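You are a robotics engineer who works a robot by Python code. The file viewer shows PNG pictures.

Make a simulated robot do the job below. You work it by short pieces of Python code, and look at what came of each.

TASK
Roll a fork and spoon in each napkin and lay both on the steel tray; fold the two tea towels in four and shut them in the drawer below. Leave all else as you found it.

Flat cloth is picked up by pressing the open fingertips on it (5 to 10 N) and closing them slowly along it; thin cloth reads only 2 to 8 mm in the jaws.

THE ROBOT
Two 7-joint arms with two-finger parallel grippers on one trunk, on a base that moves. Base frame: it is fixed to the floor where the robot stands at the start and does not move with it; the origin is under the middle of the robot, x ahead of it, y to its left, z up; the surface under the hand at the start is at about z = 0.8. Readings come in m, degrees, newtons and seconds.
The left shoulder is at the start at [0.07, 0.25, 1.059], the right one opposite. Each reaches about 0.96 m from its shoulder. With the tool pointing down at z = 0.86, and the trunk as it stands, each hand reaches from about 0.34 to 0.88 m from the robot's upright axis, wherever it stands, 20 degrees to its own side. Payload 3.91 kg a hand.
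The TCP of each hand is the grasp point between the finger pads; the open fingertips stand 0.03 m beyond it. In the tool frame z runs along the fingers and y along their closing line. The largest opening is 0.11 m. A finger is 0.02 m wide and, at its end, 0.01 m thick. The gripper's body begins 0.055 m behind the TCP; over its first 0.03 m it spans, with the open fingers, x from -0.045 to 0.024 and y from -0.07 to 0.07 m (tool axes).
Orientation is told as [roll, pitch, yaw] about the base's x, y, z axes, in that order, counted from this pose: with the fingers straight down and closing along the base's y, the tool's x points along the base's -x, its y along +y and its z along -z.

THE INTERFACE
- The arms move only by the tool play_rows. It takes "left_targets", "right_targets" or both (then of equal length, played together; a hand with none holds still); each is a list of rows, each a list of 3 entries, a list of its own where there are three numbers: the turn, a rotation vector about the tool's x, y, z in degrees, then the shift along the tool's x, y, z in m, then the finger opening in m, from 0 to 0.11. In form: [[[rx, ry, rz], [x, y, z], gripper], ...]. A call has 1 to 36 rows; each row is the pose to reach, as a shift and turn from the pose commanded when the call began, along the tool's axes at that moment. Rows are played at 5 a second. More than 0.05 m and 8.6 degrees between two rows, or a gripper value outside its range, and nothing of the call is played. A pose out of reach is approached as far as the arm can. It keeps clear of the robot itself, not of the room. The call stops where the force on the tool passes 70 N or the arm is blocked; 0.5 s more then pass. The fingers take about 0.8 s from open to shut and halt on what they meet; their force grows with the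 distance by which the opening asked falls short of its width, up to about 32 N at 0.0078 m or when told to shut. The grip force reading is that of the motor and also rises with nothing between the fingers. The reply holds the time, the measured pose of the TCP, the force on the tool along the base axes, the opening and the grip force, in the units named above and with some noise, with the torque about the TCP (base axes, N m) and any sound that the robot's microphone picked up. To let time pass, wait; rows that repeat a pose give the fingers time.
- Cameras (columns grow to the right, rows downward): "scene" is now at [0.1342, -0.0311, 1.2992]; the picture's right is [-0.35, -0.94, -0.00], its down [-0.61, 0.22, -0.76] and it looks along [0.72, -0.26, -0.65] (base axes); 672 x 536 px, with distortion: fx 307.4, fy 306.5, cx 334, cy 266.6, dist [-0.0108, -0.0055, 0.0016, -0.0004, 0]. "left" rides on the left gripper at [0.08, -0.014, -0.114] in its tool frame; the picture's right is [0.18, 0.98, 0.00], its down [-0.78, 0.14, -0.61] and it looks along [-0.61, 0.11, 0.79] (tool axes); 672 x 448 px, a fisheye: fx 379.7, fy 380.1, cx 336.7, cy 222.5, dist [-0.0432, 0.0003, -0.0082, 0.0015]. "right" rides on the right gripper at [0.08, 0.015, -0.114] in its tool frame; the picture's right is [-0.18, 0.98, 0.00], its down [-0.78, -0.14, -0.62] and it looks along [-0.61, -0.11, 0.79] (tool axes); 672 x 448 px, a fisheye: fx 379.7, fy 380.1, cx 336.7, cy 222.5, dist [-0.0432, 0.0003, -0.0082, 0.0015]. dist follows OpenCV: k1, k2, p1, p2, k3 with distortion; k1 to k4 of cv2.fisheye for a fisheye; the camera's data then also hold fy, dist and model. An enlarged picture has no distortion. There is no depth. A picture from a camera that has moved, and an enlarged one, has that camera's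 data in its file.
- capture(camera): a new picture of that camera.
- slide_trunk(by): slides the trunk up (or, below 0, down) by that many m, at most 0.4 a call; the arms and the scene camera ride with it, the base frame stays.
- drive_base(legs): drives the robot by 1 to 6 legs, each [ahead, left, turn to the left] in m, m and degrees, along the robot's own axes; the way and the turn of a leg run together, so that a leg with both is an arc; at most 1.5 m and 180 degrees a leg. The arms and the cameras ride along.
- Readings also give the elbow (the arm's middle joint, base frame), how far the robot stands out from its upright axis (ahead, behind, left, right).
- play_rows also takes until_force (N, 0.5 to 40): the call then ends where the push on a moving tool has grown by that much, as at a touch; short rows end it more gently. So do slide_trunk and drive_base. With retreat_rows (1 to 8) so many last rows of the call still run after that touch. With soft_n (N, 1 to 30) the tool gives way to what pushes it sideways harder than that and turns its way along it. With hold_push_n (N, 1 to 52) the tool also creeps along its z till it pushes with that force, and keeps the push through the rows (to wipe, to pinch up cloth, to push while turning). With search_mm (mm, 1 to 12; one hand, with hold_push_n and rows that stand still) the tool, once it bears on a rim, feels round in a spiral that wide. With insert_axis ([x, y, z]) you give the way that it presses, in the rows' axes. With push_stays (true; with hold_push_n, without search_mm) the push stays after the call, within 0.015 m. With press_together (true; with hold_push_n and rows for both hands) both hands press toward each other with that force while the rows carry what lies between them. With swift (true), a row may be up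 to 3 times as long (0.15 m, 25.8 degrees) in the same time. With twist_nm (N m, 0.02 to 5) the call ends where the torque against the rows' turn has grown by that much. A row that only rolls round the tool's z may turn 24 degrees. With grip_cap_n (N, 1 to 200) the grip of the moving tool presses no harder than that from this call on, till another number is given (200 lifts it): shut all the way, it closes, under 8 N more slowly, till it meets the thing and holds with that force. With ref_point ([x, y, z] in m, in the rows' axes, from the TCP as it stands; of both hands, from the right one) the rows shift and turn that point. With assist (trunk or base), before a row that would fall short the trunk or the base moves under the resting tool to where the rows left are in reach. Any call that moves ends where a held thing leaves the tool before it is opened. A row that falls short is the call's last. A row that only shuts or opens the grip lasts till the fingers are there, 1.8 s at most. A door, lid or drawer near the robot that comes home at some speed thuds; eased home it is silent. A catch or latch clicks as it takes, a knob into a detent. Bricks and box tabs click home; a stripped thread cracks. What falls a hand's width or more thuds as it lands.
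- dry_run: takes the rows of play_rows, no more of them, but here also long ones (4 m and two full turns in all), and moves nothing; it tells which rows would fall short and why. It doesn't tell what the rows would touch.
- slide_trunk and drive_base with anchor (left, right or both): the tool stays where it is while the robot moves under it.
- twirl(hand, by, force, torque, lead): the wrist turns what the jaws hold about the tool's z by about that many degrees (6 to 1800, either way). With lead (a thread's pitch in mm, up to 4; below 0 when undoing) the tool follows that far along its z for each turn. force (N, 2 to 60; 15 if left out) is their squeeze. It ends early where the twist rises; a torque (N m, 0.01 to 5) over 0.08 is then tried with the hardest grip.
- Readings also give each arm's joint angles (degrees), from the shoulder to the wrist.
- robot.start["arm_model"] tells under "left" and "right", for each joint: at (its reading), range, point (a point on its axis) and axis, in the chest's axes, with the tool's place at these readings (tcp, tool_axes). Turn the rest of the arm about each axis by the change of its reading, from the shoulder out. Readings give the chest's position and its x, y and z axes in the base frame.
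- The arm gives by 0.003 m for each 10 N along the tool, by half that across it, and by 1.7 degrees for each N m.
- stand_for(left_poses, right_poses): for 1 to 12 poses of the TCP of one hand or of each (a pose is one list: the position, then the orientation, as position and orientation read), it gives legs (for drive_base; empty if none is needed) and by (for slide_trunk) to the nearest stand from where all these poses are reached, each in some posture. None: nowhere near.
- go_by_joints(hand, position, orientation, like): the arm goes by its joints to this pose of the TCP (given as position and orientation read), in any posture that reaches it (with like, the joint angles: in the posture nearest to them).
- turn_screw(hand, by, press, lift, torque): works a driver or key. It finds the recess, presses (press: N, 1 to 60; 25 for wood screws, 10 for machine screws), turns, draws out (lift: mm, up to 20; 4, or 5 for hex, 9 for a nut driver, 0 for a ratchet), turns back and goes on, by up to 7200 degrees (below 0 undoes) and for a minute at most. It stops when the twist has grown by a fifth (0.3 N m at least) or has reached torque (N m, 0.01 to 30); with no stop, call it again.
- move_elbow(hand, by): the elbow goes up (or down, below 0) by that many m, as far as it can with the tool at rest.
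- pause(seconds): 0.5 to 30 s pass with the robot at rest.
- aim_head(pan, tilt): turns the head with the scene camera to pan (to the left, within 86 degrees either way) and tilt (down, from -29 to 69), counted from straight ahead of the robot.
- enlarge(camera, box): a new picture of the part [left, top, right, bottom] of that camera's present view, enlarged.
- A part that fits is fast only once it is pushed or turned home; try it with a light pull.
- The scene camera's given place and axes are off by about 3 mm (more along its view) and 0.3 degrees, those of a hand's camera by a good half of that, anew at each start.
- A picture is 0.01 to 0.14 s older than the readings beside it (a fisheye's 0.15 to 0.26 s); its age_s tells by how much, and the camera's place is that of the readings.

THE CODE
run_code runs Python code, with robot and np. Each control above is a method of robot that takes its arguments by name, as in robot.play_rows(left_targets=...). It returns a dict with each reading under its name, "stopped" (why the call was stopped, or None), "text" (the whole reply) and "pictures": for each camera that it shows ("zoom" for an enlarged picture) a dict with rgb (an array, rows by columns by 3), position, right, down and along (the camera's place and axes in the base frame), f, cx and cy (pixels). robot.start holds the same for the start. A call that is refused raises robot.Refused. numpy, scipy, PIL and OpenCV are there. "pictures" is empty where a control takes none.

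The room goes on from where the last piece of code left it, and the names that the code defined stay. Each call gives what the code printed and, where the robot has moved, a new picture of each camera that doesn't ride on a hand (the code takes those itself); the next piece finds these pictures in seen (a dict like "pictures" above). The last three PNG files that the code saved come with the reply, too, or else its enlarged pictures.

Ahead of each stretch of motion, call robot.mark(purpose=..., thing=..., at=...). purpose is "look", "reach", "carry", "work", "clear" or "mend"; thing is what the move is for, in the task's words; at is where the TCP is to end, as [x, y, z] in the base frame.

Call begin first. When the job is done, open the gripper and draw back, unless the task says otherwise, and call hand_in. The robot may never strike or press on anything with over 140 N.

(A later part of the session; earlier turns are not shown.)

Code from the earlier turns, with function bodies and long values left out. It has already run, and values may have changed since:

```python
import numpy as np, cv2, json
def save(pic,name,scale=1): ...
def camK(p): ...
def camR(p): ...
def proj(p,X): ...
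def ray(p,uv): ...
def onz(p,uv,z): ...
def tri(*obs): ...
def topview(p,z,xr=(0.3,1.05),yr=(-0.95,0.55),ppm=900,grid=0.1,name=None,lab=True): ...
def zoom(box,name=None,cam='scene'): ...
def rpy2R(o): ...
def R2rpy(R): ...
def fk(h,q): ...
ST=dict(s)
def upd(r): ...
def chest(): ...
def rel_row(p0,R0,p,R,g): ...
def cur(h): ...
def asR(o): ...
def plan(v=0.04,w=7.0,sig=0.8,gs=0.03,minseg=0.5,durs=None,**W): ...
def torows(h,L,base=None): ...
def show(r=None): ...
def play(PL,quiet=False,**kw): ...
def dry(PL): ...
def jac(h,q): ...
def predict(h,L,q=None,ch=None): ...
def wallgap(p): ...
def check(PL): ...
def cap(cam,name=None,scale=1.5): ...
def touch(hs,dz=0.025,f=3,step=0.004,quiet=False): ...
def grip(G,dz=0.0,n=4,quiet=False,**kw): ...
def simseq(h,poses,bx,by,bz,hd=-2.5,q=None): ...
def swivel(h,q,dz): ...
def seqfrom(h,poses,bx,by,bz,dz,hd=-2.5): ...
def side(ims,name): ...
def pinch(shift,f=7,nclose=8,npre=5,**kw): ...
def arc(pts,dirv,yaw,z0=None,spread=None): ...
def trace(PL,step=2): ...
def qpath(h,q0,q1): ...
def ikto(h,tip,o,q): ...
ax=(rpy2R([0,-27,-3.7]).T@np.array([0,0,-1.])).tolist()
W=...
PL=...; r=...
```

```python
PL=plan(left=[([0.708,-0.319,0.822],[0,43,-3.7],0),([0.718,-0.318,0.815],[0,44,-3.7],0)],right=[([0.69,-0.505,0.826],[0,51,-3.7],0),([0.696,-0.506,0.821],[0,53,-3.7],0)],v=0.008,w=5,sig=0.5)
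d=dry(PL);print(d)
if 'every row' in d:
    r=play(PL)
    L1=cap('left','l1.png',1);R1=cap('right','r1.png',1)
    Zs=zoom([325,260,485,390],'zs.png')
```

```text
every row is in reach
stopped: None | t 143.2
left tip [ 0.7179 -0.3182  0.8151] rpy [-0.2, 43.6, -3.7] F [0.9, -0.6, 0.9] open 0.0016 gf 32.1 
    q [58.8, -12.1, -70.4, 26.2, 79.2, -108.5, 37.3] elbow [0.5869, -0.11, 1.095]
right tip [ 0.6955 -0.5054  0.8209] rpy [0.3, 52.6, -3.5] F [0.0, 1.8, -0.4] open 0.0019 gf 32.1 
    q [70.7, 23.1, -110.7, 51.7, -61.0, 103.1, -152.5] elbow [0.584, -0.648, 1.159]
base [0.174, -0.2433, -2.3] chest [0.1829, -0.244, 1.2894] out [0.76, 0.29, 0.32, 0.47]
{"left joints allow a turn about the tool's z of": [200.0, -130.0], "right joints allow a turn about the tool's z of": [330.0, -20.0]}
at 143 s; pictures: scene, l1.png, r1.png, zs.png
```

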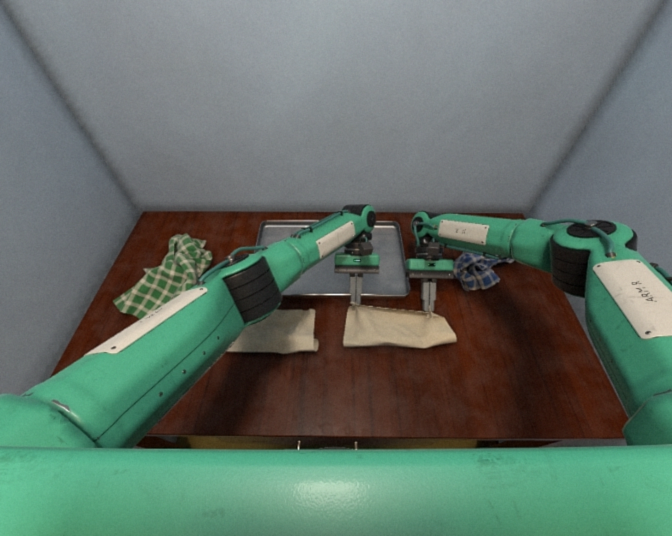

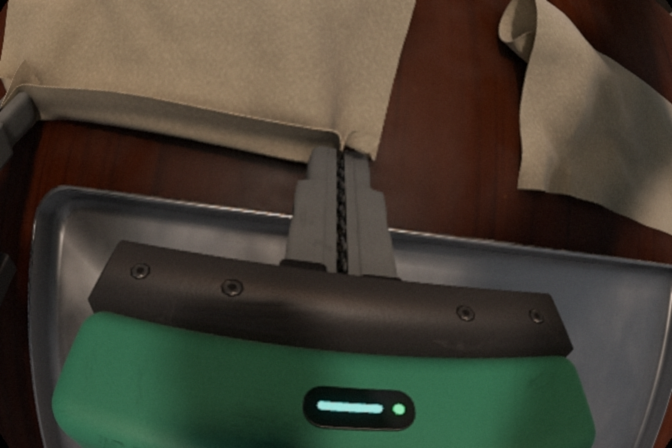

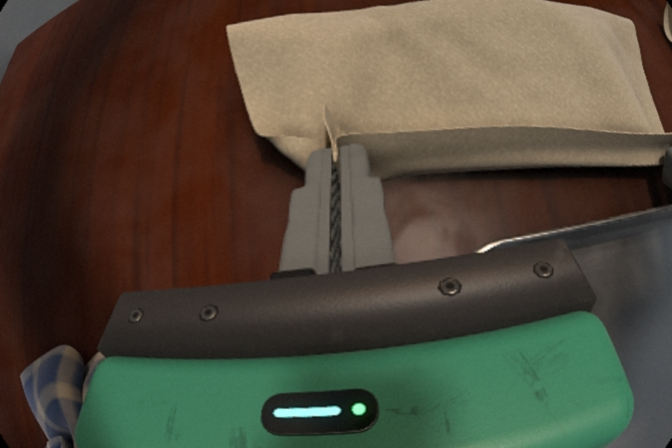

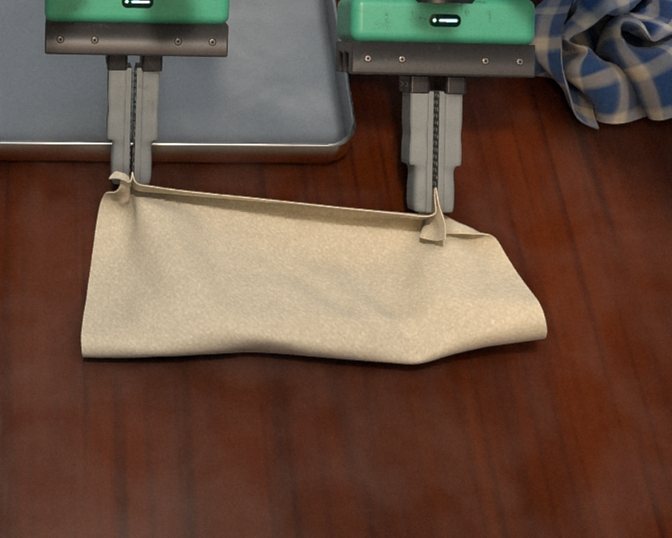

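```python
robot.mark(purpose='clear',thing='napkin',at=[0.72,-0.32,0.89])
r=grip({'left':0.024,'right':0.024},n=3,quiet=True)
robot.mark(purpose='reach',thing='rolled napkin',at=[0.625,-0.43,0.93])
PL=plan(left=[([0.728,-0.317,0.85],[0,34,-3.7],0.03),([0.72,-0.24,0.885],[0,10,5],0.05),([0.66,-0.06,0.90],[0,0,70],0.075),([0.645,-0.06,0.90],[0,0,86],0.075)],
        right=[([0.71,-0.506,0.858],[0,42,-3.7],0.03),([0.70,-0.50,0.895],[0,14,-15],0.05),([0.64,-0.47,0.90],[0,0,-78],0.075),([0.63,-0.46,0.90],[0,0,-94],0.075)],v=0.04,w=8,sig=0.7)
check(PL)
r=play(PL)
L1=cap('left','l1.png',1);R1=cap('right','r1.png',1)
Zs=zoom([185,280,475,390],'zs.png')
```

```text
left 18 rows; end q [  37.   43.  -54.  119.   55. -102.  149.] elbow [0.462 0.255 1.053] min wall gap (centre) 0.176 err 0.0001
right 18 rows; end q [  85.   47. -113.  119. -106.   69.  -12.] elbow [ 0.515 -0.784  1.259] min wall gap (centre) 0.129 err 0.0
every row is in reach
stopped: None | t 149.2
left tip [ 0.6457 -0.0598  0.8992] rpy [-0.3, 0.0, 86.0] F [0.5, -0.1, 0.7] open 0.0755 gf 0.0 
    q [37.6, 43.1, -55.0, 119.3, 55.4, -101.4, 149.0] elbow [0.4609, 0.2581, 1.0568]
right tip [ 0.6295 -0.4603  0.8999] rpy [-0.1, 0.0, -93.7] F [-0.1, 0.2, -0.7] open 0.0762 gf 0.1 
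    q [86.0, 46.6, -113.6, 119.3, -106.3, 68.6, -12.2] elbow [0.5132, -0.7842, 1.2621]
base [0.174, -0.2432, -2.3] chest [0.1815, -0.2427, 1.2897] out [0.52, 0.29, 0.59, 0.61]
{"left joints allow a turn about the tool's z of": [330.0, -30.0], "right joints allow a turn about the tool's z of": [190.0, -160.0]}
at 149 s; pictures: scene, l1.png, r1.png, zs.png
```

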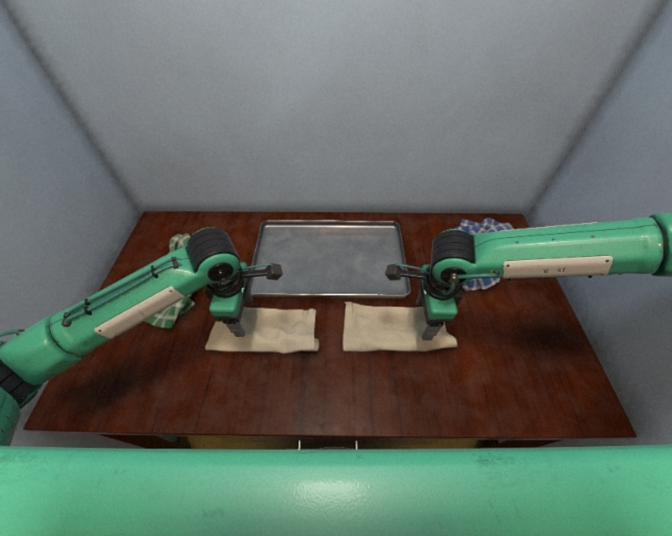

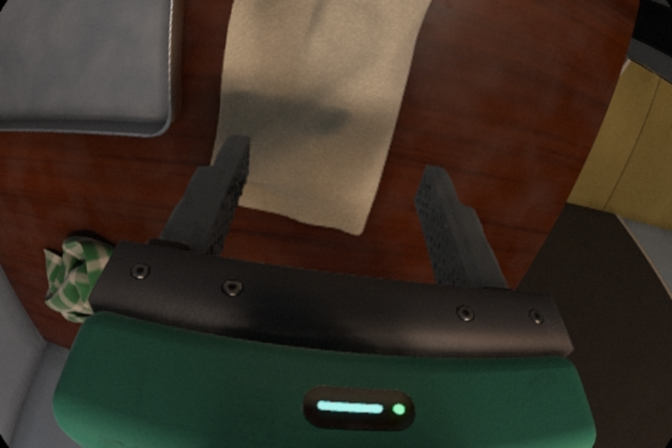

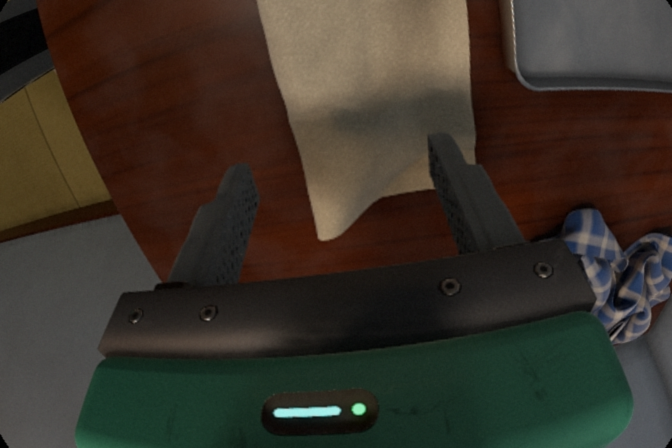

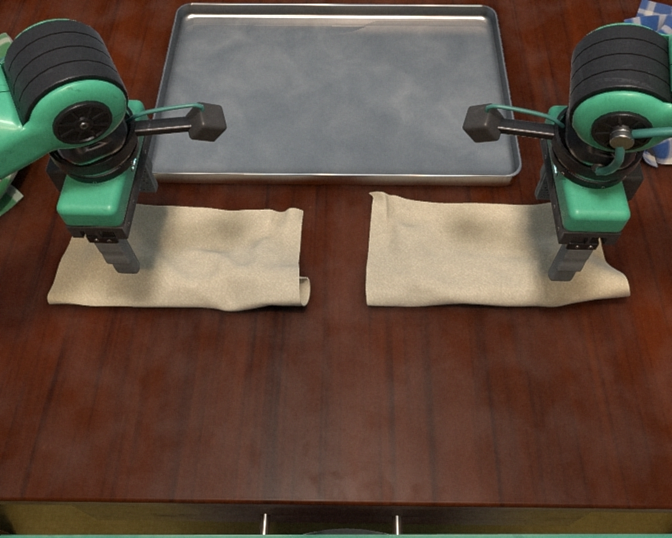

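```python
ZL=zoom([195,285,335,375]);ZR=zoom([335,285,475,375])
def enh(im):
    g=im.astype(np.float32);lo,hi=np.percentile(g[g.sum(2)>250],[2,99.5]) if (g.sum(2)>250).any() else (0,255)
    return np.clip((g-lo*0.8)/(hi-lo*0.8)*255,0,255).astype(np.uint8)
a=topview(ZL,0.808,xr=(0.56,0.78),yr=(-0.25,0.08),ppm=2100,grid=0.02)
b=topview(ZR,0.808,xr=(0.56,0.78),yr=(-0.58,-0.25),ppm=2100,grid=0.02)
side([a,b],'t0.png')
a=topview(L1,0.806,xr=(0.56,0.78),yr=(-0.25,0.08),ppm=2100,grid=0.02)
b=topview(R1,0.811,xr=(0.56,0.78),yr=(-0.58,-0.25),ppm=2100,grid=0.02)
side([a,b],'tn.png')
side([enh(ZL['rgb']),enh(ZR['rgb'])],'zs.png')
```

```text
at 149 s; pictures: t0.png, tn.png, zs.png
```

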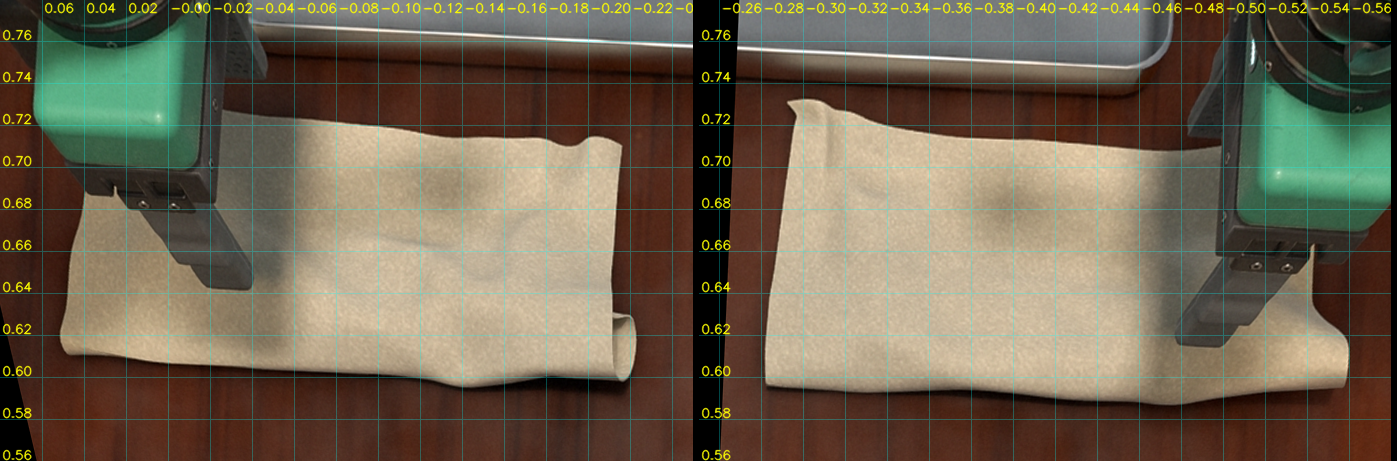

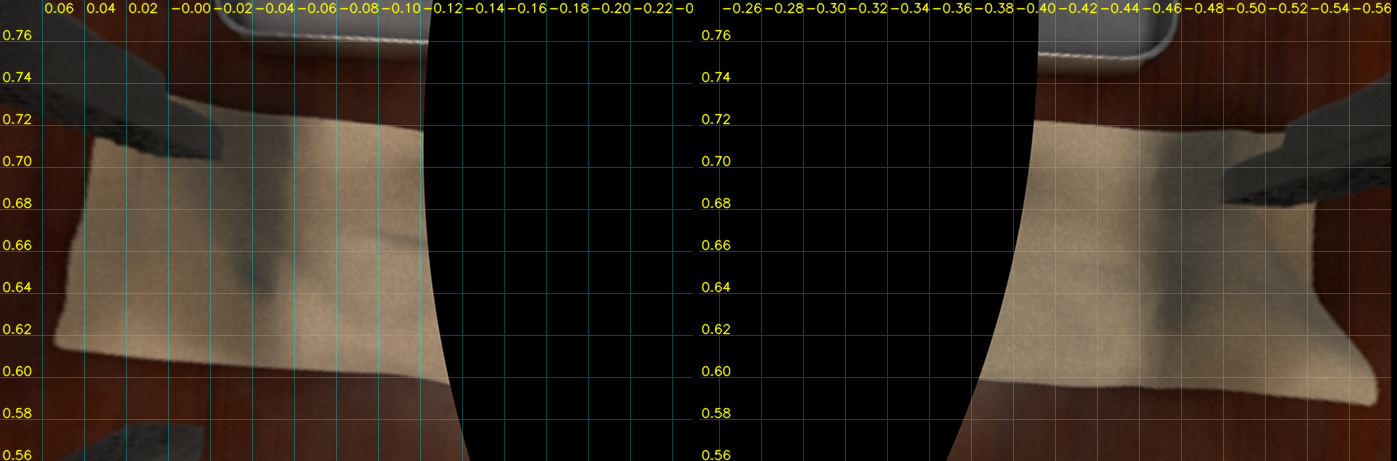

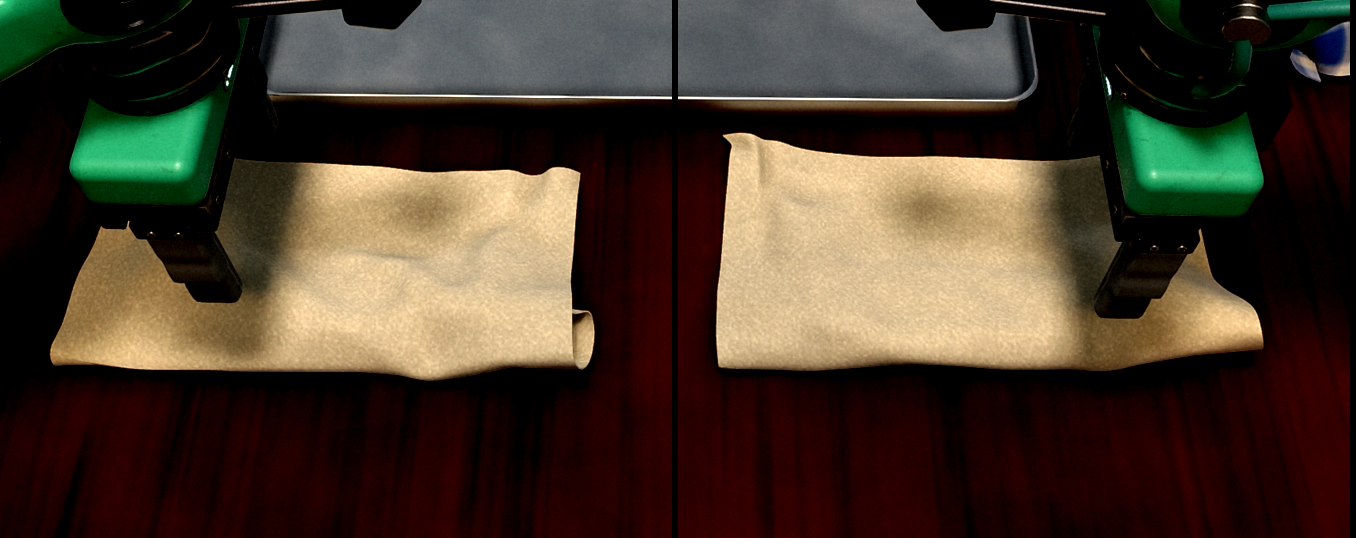

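```python
robot.mark(purpose='reach',thing='rolled napkin',at=[0.628,-0.09,0.832])
PL=plan(left=[([0.629,-0.089,0.85],[0,0,86],0.074),([0.628,-0.09,0.8025],[0,0,86],0.074)],v=[0.03,0.015],sig=0.6)
r=play(PL)
cap('left','l0.png',1)
r=grip({'left':0.0},n=9,grip_cap_n=14)
cap('left','l1.png',1.5)
ZL=zoom([195,285,335,375],'zs.png')
```

```text
stopped: None | t 151.0
left tip [ 0.6271 -0.0898  0.8028] rpy [0.3, 0.0, 85.9] F [0.7, 0.2, 0.8] open 0.0755 gf 0.1 
    q [31.6, 38.5, -61.4, 112.1, 45.7, -93.0, 148.8] elbow [0.443, 0.2329, 1.0191]
right tip [ 0.6293 -0.4603  0.8999] rpy [-0.1, 0.0, -93.6] F [-0.1, 0.2, -0.7] open 0.0762 gf 0.0 
    q [86.0, 46.6, -113.6, 119.3, -106.3, 68.6, -12.2] elbow [0.5132, -0.7842, 1.2621]
base [0.174, -0.2432, -2.3] chest [0.1813, -0.2428, 1.2896] out [0.51, 0.29, 0.57, 0.61]
{"left joints allow a turn about the tool's z of": [350.0, -80.0]}
stopped: None | t 160.9
left tip [ 0.6272 -0.0895  0.8033] rpy [0.2, -0.2, 85.9] F [0.7, -0.1, 0.7] open 0.0096 gf 18.8 
    q [31.5, 38.5, -61.3, 112.2, 45.5, -93.3, 148.8] elbow [0.443, 0.2329, 1.0191]
right tip [ 0.6293 -0.4603  0.8999] rpy [-0.1, 0.0, -93.6] F [-0.4, 0.3, -0.5] open 0.0762 gf 0.1 
    q [86.0, 46.6, -113.6, 119.3, -106.3, 68.6, -12.2] elbow [0.5132, -0.7842, 1.2621]
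base [0.174, -0.2433, -2.3] chest [0.1814, -0.2428, 1.2896] out [0.51, 0.29, 0.57, 0.61]
{'left_mean force': [0.52, 0.17, 0.82], 'right_mean force': [-0.12, 0.23, -0.51], "left joints allow a turn about the tool's z of": [350.0, -80.0]}
at 161 s; pictures: scene, l0.png, l1.png, zs.png
```

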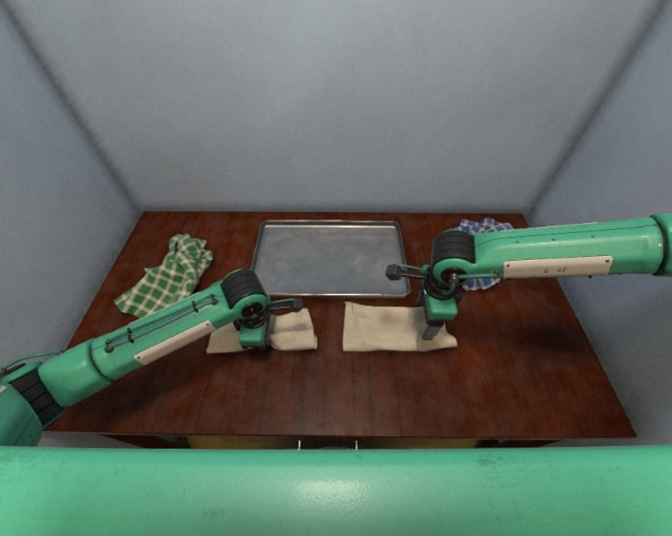

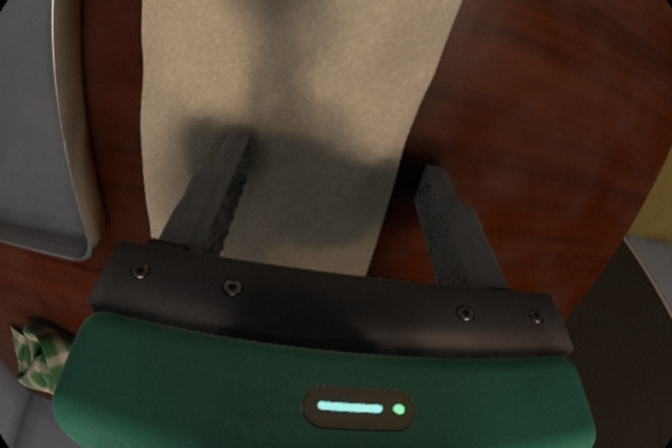

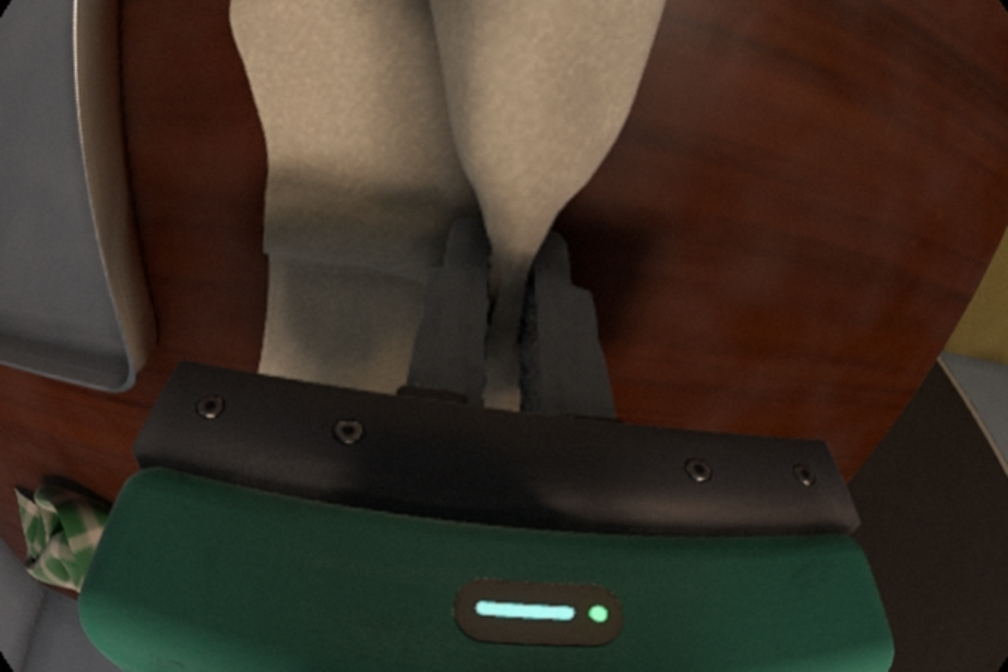

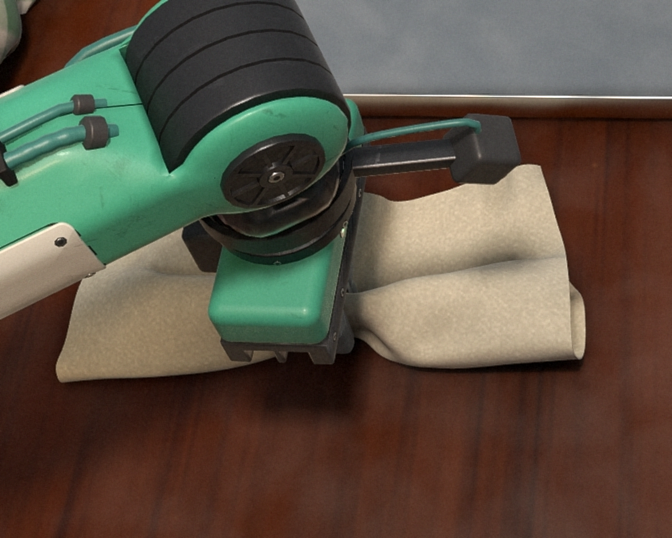

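```python
robot.mark(purpose='carry',thing='rolled napkin',at=[0.92,-0.2,0.835])
PL=plan(left=[([0.627,-0.09,0.86],[0,0,86],0),([0.645,-0.10,0.90],[0,0,86],0)],v=0.016,sig=0.7)
r=play(PL)
cap('left','l1.png',1.5)
ZL=zoom([175,255,345,385],'zs.png')
cap('right','r1.png',1.5)
```

```text
stopped: None | t 163.1
left tip [ 0.6447 -0.1004  0.9   ] rpy [-0.3, 0.3, 85.9] F [0.5, 0.0, -0.5] open 0.0096 gf 18.8 
    q [38.8, 37.2, -56.5, 118.1, 53.7, -104.1, 152.1] elbow [0.4801, 0.2248, 1.0401]
right tip [ 0.6292 -0.4603  0.9002] rpy [-0.1, 0.0, -93.6] F [-0.2, 0.2, -0.4] open 0.0762 gf 0.1 
    q [86.1, 46.7, -113.5, 119.4, -106.2, 68.7, -12.2] elbow [0.5132, -0.7842, 1.2621]
base [0.174, -0.2432, -2.3] chest [0.1815, -0.2427, 1.2889] out [0.52, 0.29, 0.56, 0.61]
{"left joints allow a turn about the tool's z of": [340.0, -30.0]}
at 164 s; pictures: scene, l1.png, zs.png, r1.png
```

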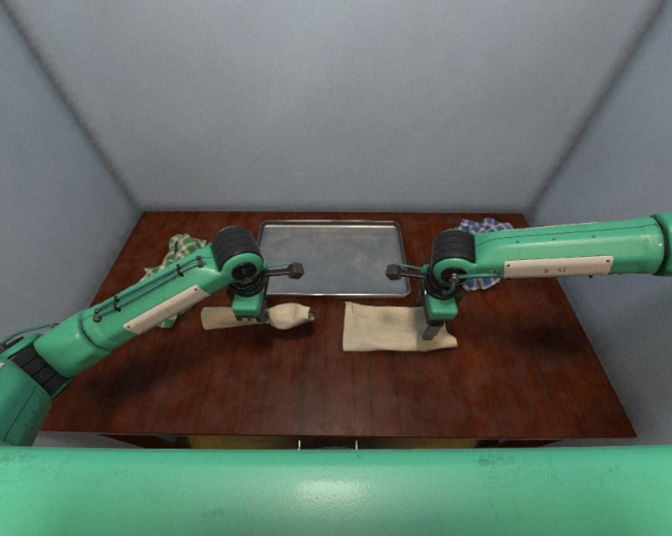

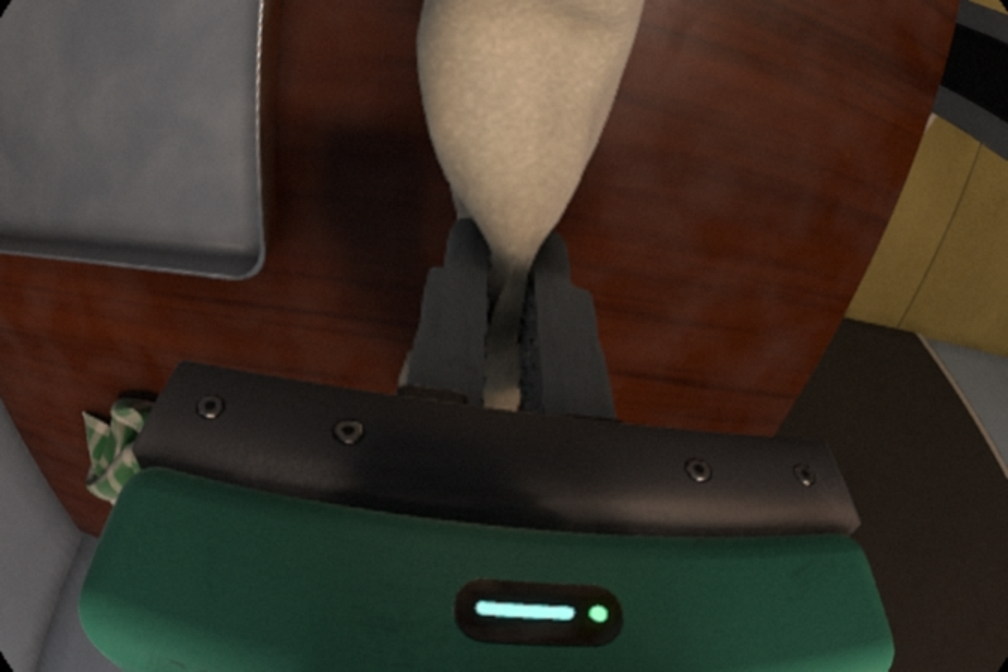

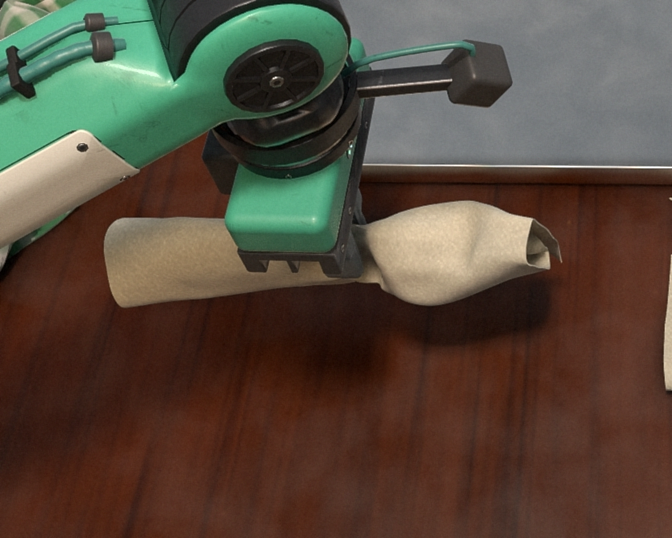

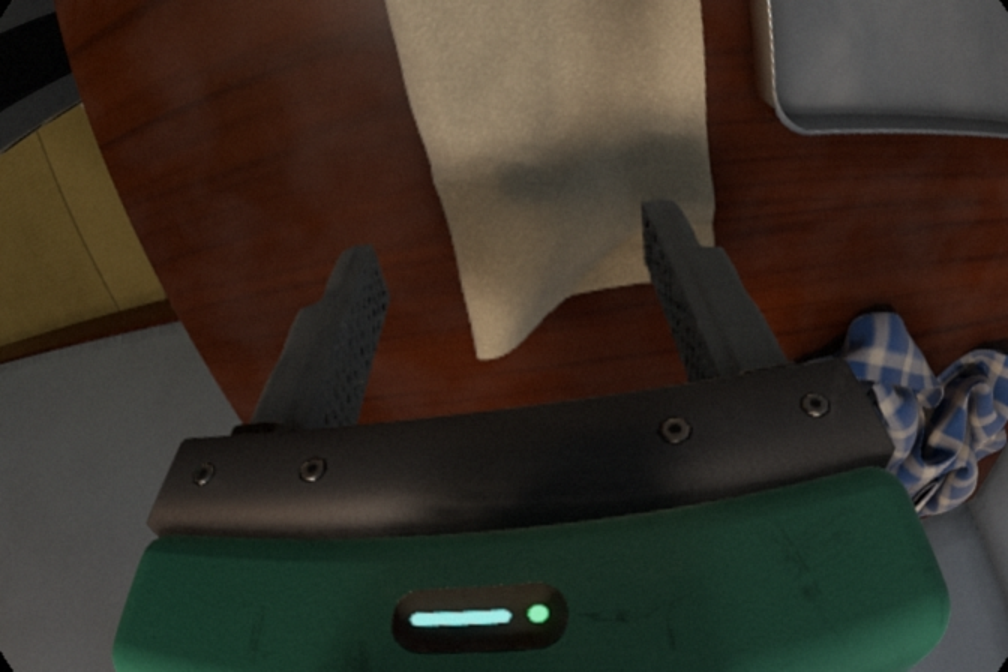

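```python
PL=plan(left=[([0.705,-0.195,0.89],[0,0,87],0),([0.78,-0.205,0.872],[0,0,87.5],0),([0.83,-0.207,0.852],None,0),([0.88,-0.209,0.828],None,0),([0.918,-0.21,0.812],None,0)],v=[0.03,0.025,0.02,0.018,0.015],sig=0.7)
check(PL)
if 'every row' in dry(PL):
    r=play(PL)
    cap('left','l1.png',1.5)
    ZL=zoom([245,205,415,310],'zs.png')
```

```text
left 18 rows; end q [ 60.   1. -61.  38.  50. -82. 122.] elbow [ 0.608 -0.018  1.096] min wall gap (centre) 0.212 err 0.0001
every row is in reach
stopped: None | t 167.6
left tip [ 0.9193 -0.2107  0.8151] rpy [0.3, 0.0, 87.4] F [-0.2, 0.5, 8.0] open 0.0096 gf 18.6 
    q [59.5, 1.4, -59.3, 39.5, 48.9, -83.2, 121.7] elbow [0.6061, -0.016, 1.0949]
right tip [ 0.6288 -0.4609  0.9   ] rpy [-0.1, 0.0, -93.6] F [0.0, 0.2, -0.2] open 0.0762 gf 0.0 
    q [86.1, 46.7, -113.5, 119.4, -106.3, 68.7, -12.1] elbow [0.5132, -0.7842, 1.2621]
base [0.174, -0.2432, -2.3] chest [0.1818, -0.2441, 1.2894] out [0.8, 0.29, 0.33, 0.61]
{"left joints allow a turn about the tool's z of": [290.0, -50.0]}
at 168 s; pictures: scene, l1.png, zs.png
```

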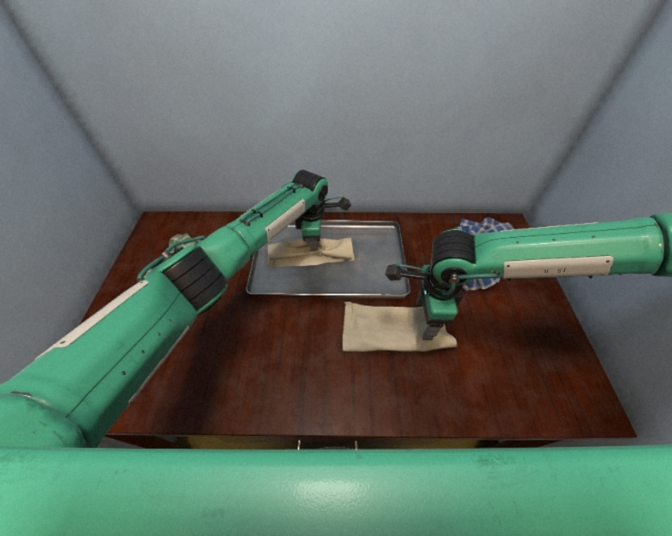

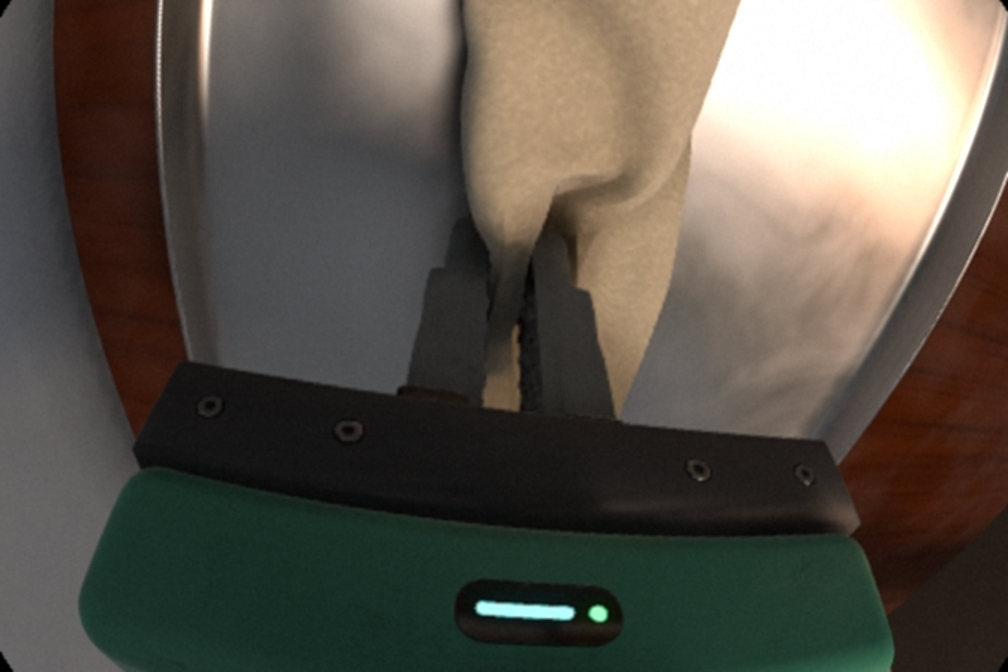

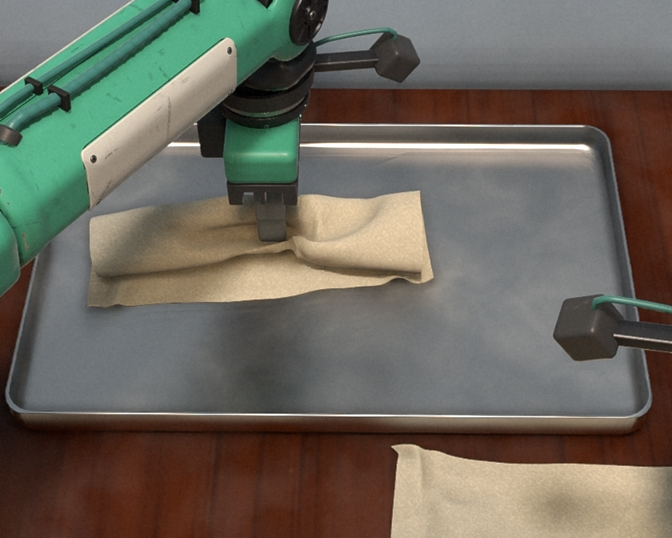

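```python
ZL=zoom([260,220,365,285],'zs.png')
topview(ZL,0.808,xr=(0.82,1.0),yr=(-0.38,-0.04),ppm=3000,grid=0.02,name='t0.png');
zoom([260,0,520,260],'zl.png','left')
print(ST['left_ft_torque'])
```

```text
[-0.01, 0.24, 0.02]
at 168 s; pictures: zs.png, t0.png, zl.png
```

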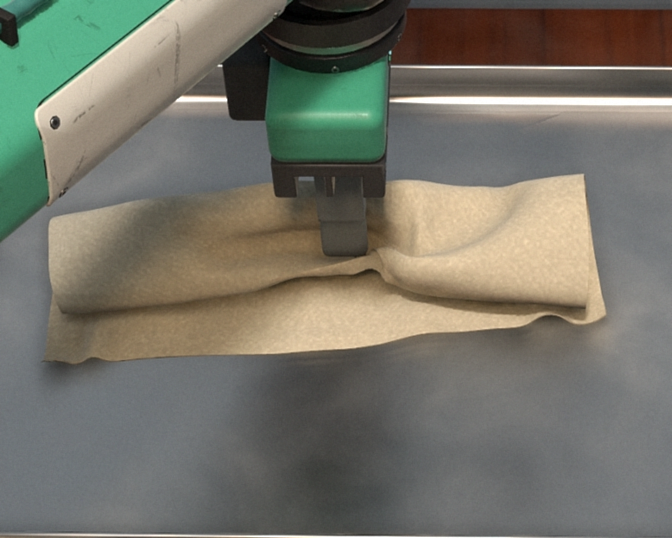

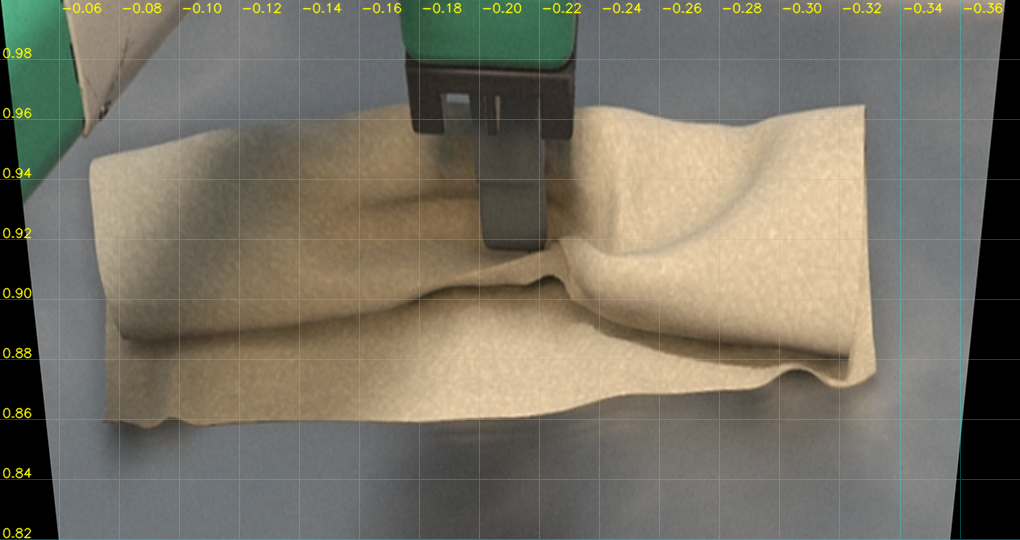

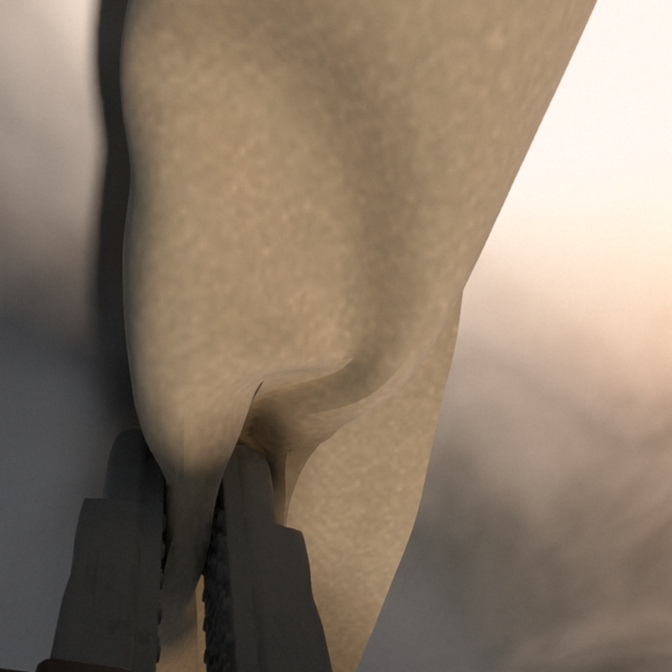

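```python
PL=plan(left=[([0.915,-0.21,0.838],[0,0,88.5],0),([0.902,-0.21,0.832],[0,0,90.5],0),([0.90,-0.21,0.824],[0,0,90.5],0)],v=0.01,sig=0.6)
r=play(PL)
r=touch(['left'],0.02,1.5,0.003)
ZL=zoom([260,220,365,285],'zs.png')
topview(ZL,0.808,xr=(0.82,1.0),yr=(-0.38,-0.04),ppm=3000,grid=0.02,name='t0.png');
zoom([260,0,520,260],'zl.png','left')
```

```text
stopped: None | t 170.0
left tip [ 0.8985 -0.2094  0.8201] rpy [0.0, 0.0, 90.7] F [0.7, 0.3, 0.3] open 0.0096 gf 18.5 
    q [57.2, 5.4, -60.3, 49.7, 49.1, -86.0, 129.7] elbow [0.5979, 0.012, 1.081]
right tip [ 0.6289 -0.4608  0.9001] rpy [-0.1, 0.0, -93.6] F [0.2, 0.7, -0.2] open 0.0762 gf 0.0 
    q [86.1, 46.7, -113.5, 119.5, -106.3, 68.7, -12.1] elbow [0.5132, -0.7842, 1.2621]
base [0.174, -0.2432, -2.3] chest [0.1825, -0.2439, 1.2891] out [0.78, 0.29, 0.36, 0.61]
{"left joints allow a turn about the tool's z of": [300.0, -50.0]}
stopped: stopped in row 3 (left hand): the force on the tool changed by as much as was asked; the commanded pose now lies on the row's line, as far along as the tool got | t 171.2
left tip [ 0.8992 -0.2092  0.8173] rpy [0.0, 0.0, 90.7] F [0.1, 0.2, 0.2] open 0.0096 gf 18.0 
    q [57.1, 5.2, -60.2, 49.1, 48.9, -85.7, 129.4] elbow [0.5979, 0.0112, 1.0799]
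right tip [ 0.629  -0.4608  0.9   ] rpy [-0.1, 0.0, -93.6] F [0.1, 0.5, -0.2] open 0.0762 gf 0.1 
    q [86.1, 46.7, -113.5, 119.5, -106.3, 68.7, -12.1] elbow [0.5132, -0.7842, 1.2621]
base [0.174, -0.2432, -2.3] chest [0.1827, -0.2439, 1.289] out [0.78, 0.29, 0.36, 0.61]
{"left joints allow a turn about the tool's z of": [300.0, -50.0], 'stopped in row 3 (left hand)': "the force on the tool changed by as much as was asked; the commanded pose now lies on the row's line, as far along as the tool got"}
at 171 s; pictures: scene, zs.png, t0.png, zl.png
```

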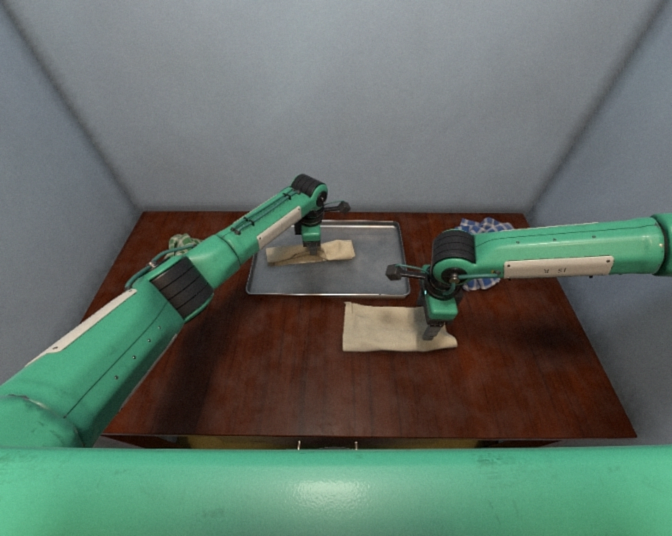

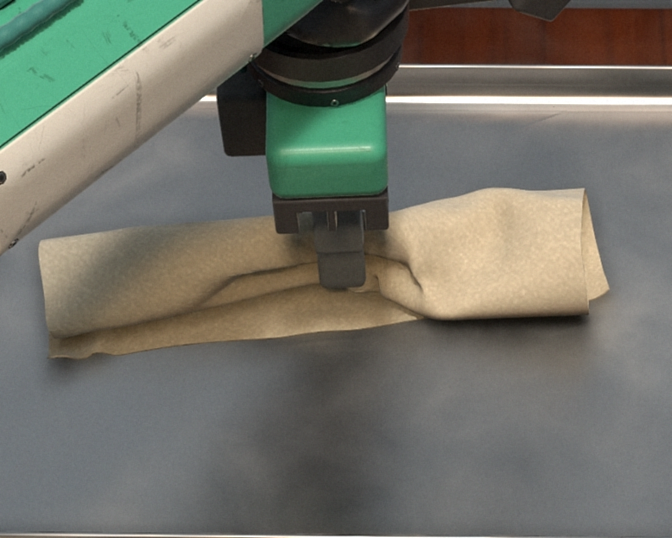

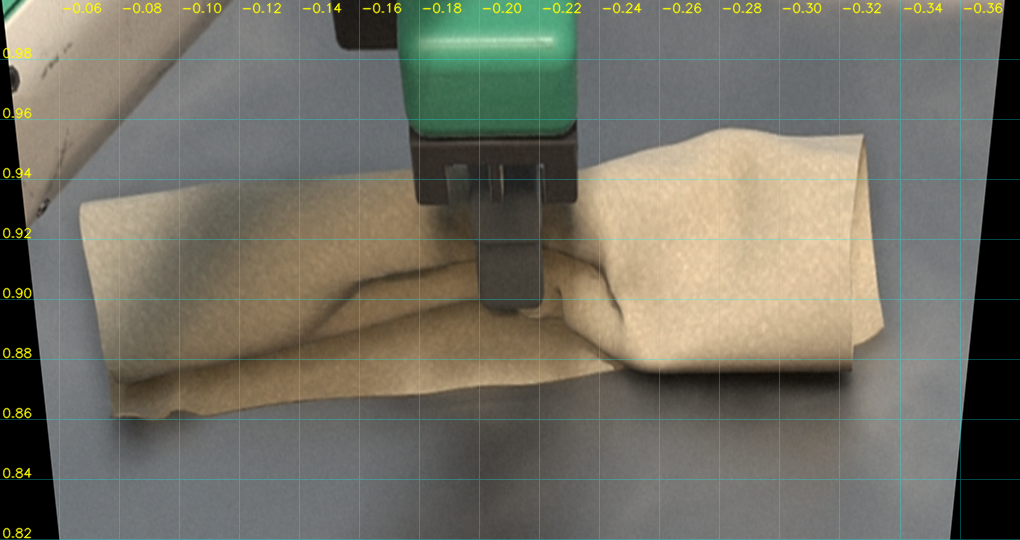

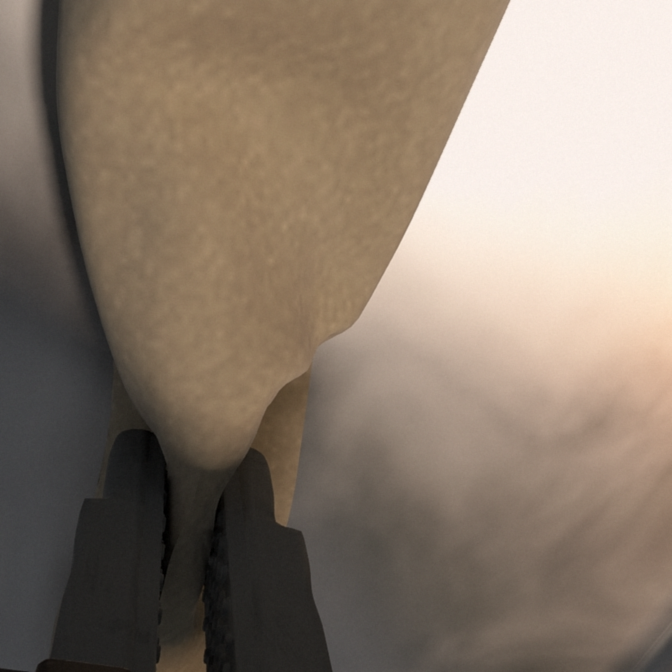

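```python
robot.mark(purpose='clear',thing='rolled napkin',at=[0.80,0.06,0.96])
r=grip({'left':0.04},n=2,quiet=True)
PL=plan(left=[([0.897,-0.208,0.875],None,0.045),([0.86,-0.12,0.92],[0,0,62],0.045),([0.78,0.06,0.94],[0,0,5],0.04)],v=0.04,w=8,sig=0.7)
check(PL)
r=play(PL,quiet=True)
ZL=zoom([260,220,365,285],'zs.png')
robot.mark(purpose='reach',thing='rolled napkin',at=[0.625,-0.422,0.838])
PL=plan(right=[([0.626,-0.425,0.86],[0,0,-93.5],0.078),([0.625,-0.423,0.8075],[0,0,-93.5],0.078)],v=[0.03,0.015],sig=0.6)
r=play(PL)
cap('right','r1.png',1);
```

```text
left 15 rows; end q [ 55.  51. -61.  97.  69. -93.  47.] elbow [0.494 0.295 1.145] min wall gap (centre) 0.136 err 0.0001
every row is in reach
stopped: None | t 177.5
left tip [0.7799 0.0611 0.939 ] rpy [-0.2, -0.4, 4.7] F [0.6, 0.3, 0.7] open 0.0397 gf 0.2 
    q [54.7, 51.3, -60.2, 98.0, 68.8, -93.2, 47.2] elbow [0.489, 0.2971, 1.1449]
right tip [ 0.6254 -0.4225  0.8075] rpy [-0.1, -0.1, -93.6] F [-0.1, 0.0, 0.0] open 0.079 gf 0.0 
    q [76.7, 38.0, -116.3, 111.1, -114.6, 63.0, -7.1] elbow [0.5441, -0.7388, 1.2051]
base [0.174, -0.2433, -2.3] chest [0.182, -0.2421, 1.2884] out [0.65, 0.29, 0.64, 0.56]
{"right joints allow a turn about the tool's z of": [190.0, -170.0]}
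at 178 s; pictures: scene, zs.png, r1.png
```

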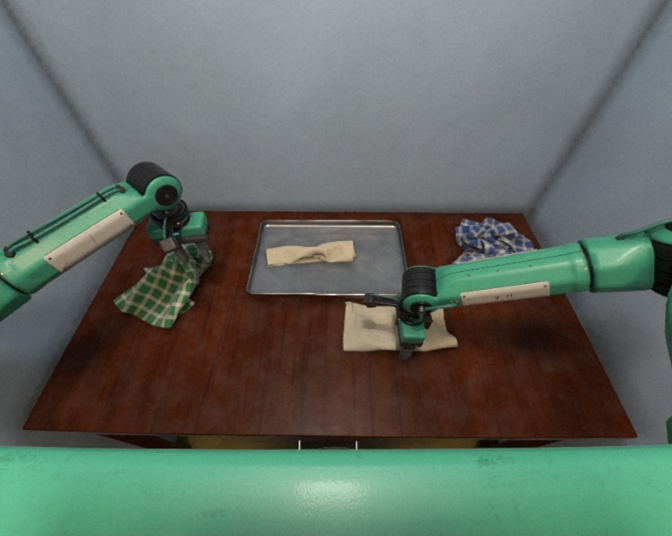

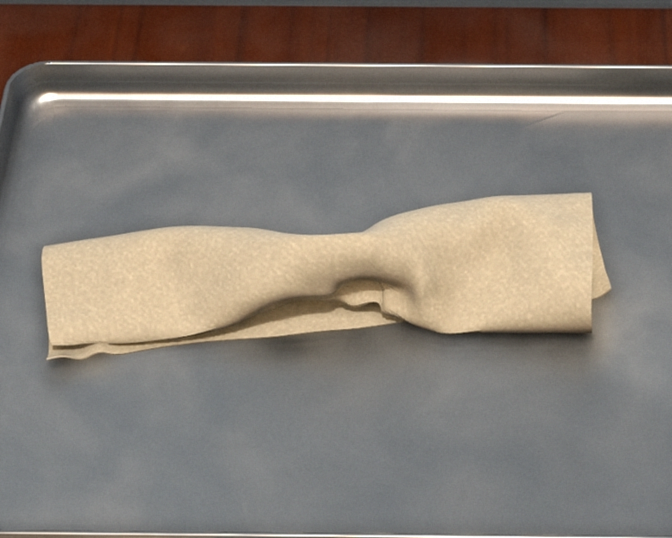

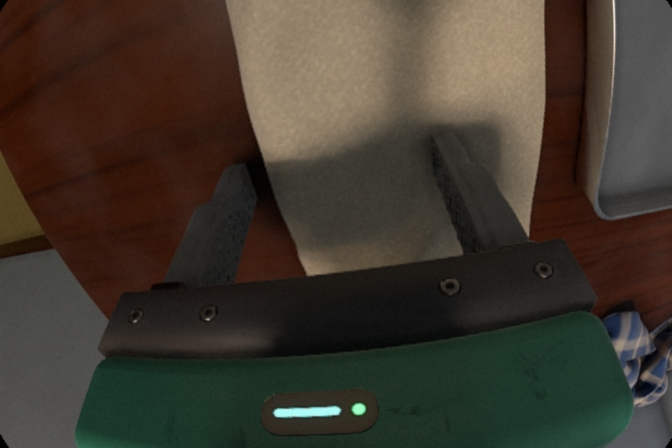

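```python
t,R=cur('right')
r=play({'right':[(t,R,0.04),(t,R,0.0)]},grip_cap_n=14)
if ST['right_opening']>0.006:
    robot.mark(purpose='carry',thing='rolled napkin',at=[0.82,-0.30,0.845])
    PL=plan(right=[([0.625,-0.423,0.865],None,0),([0.645,-0.40,0.90],None,0)],v=0.016,sig=0.7)
    r=play(PL)
    cap('right','r1.png',1.5)
    ZL=zoom([325,255,495,385],'zs.png')
```

```text
stopped: None | t 181.7
left tip [0.7799 0.0613 0.9388] rpy [-0.2, -0.4, 4.7] F [0.7, 0.2, 0.8] open 0.0397 gf 0.0 
    q [54.7, 51.3, -60.2, 98.0, 68.8, -93.2, 47.2] elbow [0.489, 0.2971, 1.1449]
right tip [ 0.6252 -0.4222  0.8082] rpy [0.3, 0.0, -93.6] F [-0.8, -0.1, 1.5] open 0.0102 gf 15.9 
    q [76.6, 38.2, -116.1, 111.4, -115.3, 63.1, -6.6] elbow [0.5431, -0.7401, 1.2051]
base [0.174, -0.2433, -2.3] chest [0.1817, -0.242, 1.2885] out [0.65, 0.29, 0.64, 0.56]
{'left_mean force': [0.66, 0.23, 0.7], 'right_mean force': [-0.19, 0.29, -0.02], "right joints allow a turn about the tool's z of": [190.0, -170.0]}
stopped: None | t 184.1
left tip [0.78   0.0612 0.9388] rpy [-0.2, -0.4, 4.7] F [0.6, 0.5, 0.9] open 0.0397 gf 0.1 
    q [54.7, 51.3, -60.2, 98.0, 68.8, -93.1, 47.2] elbow [0.489, 0.2971, 1.1449]
right tip [ 0.6447 -0.4008  0.8996] rpy [0.3, 0.0, -93.7] F [-0.4, 0.2, -1.1] open 0.0099 gf 16.0 
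    q [84.9, 37.7, -111.2, 115.5, -105.4, 69.9, -7.2] elbow [0.554, -0.7372, 1.2532]
base [0.174, -0.2433, -2.3] chest [0.1821, -0.242, 1.2892] out [0.65, 0.29, 0.64, 0.56]
{"right joints allow a turn about the tool's z of": [190.0, -160.0]}
at 185 s; pictures: scene, r1.png, zs.png
```

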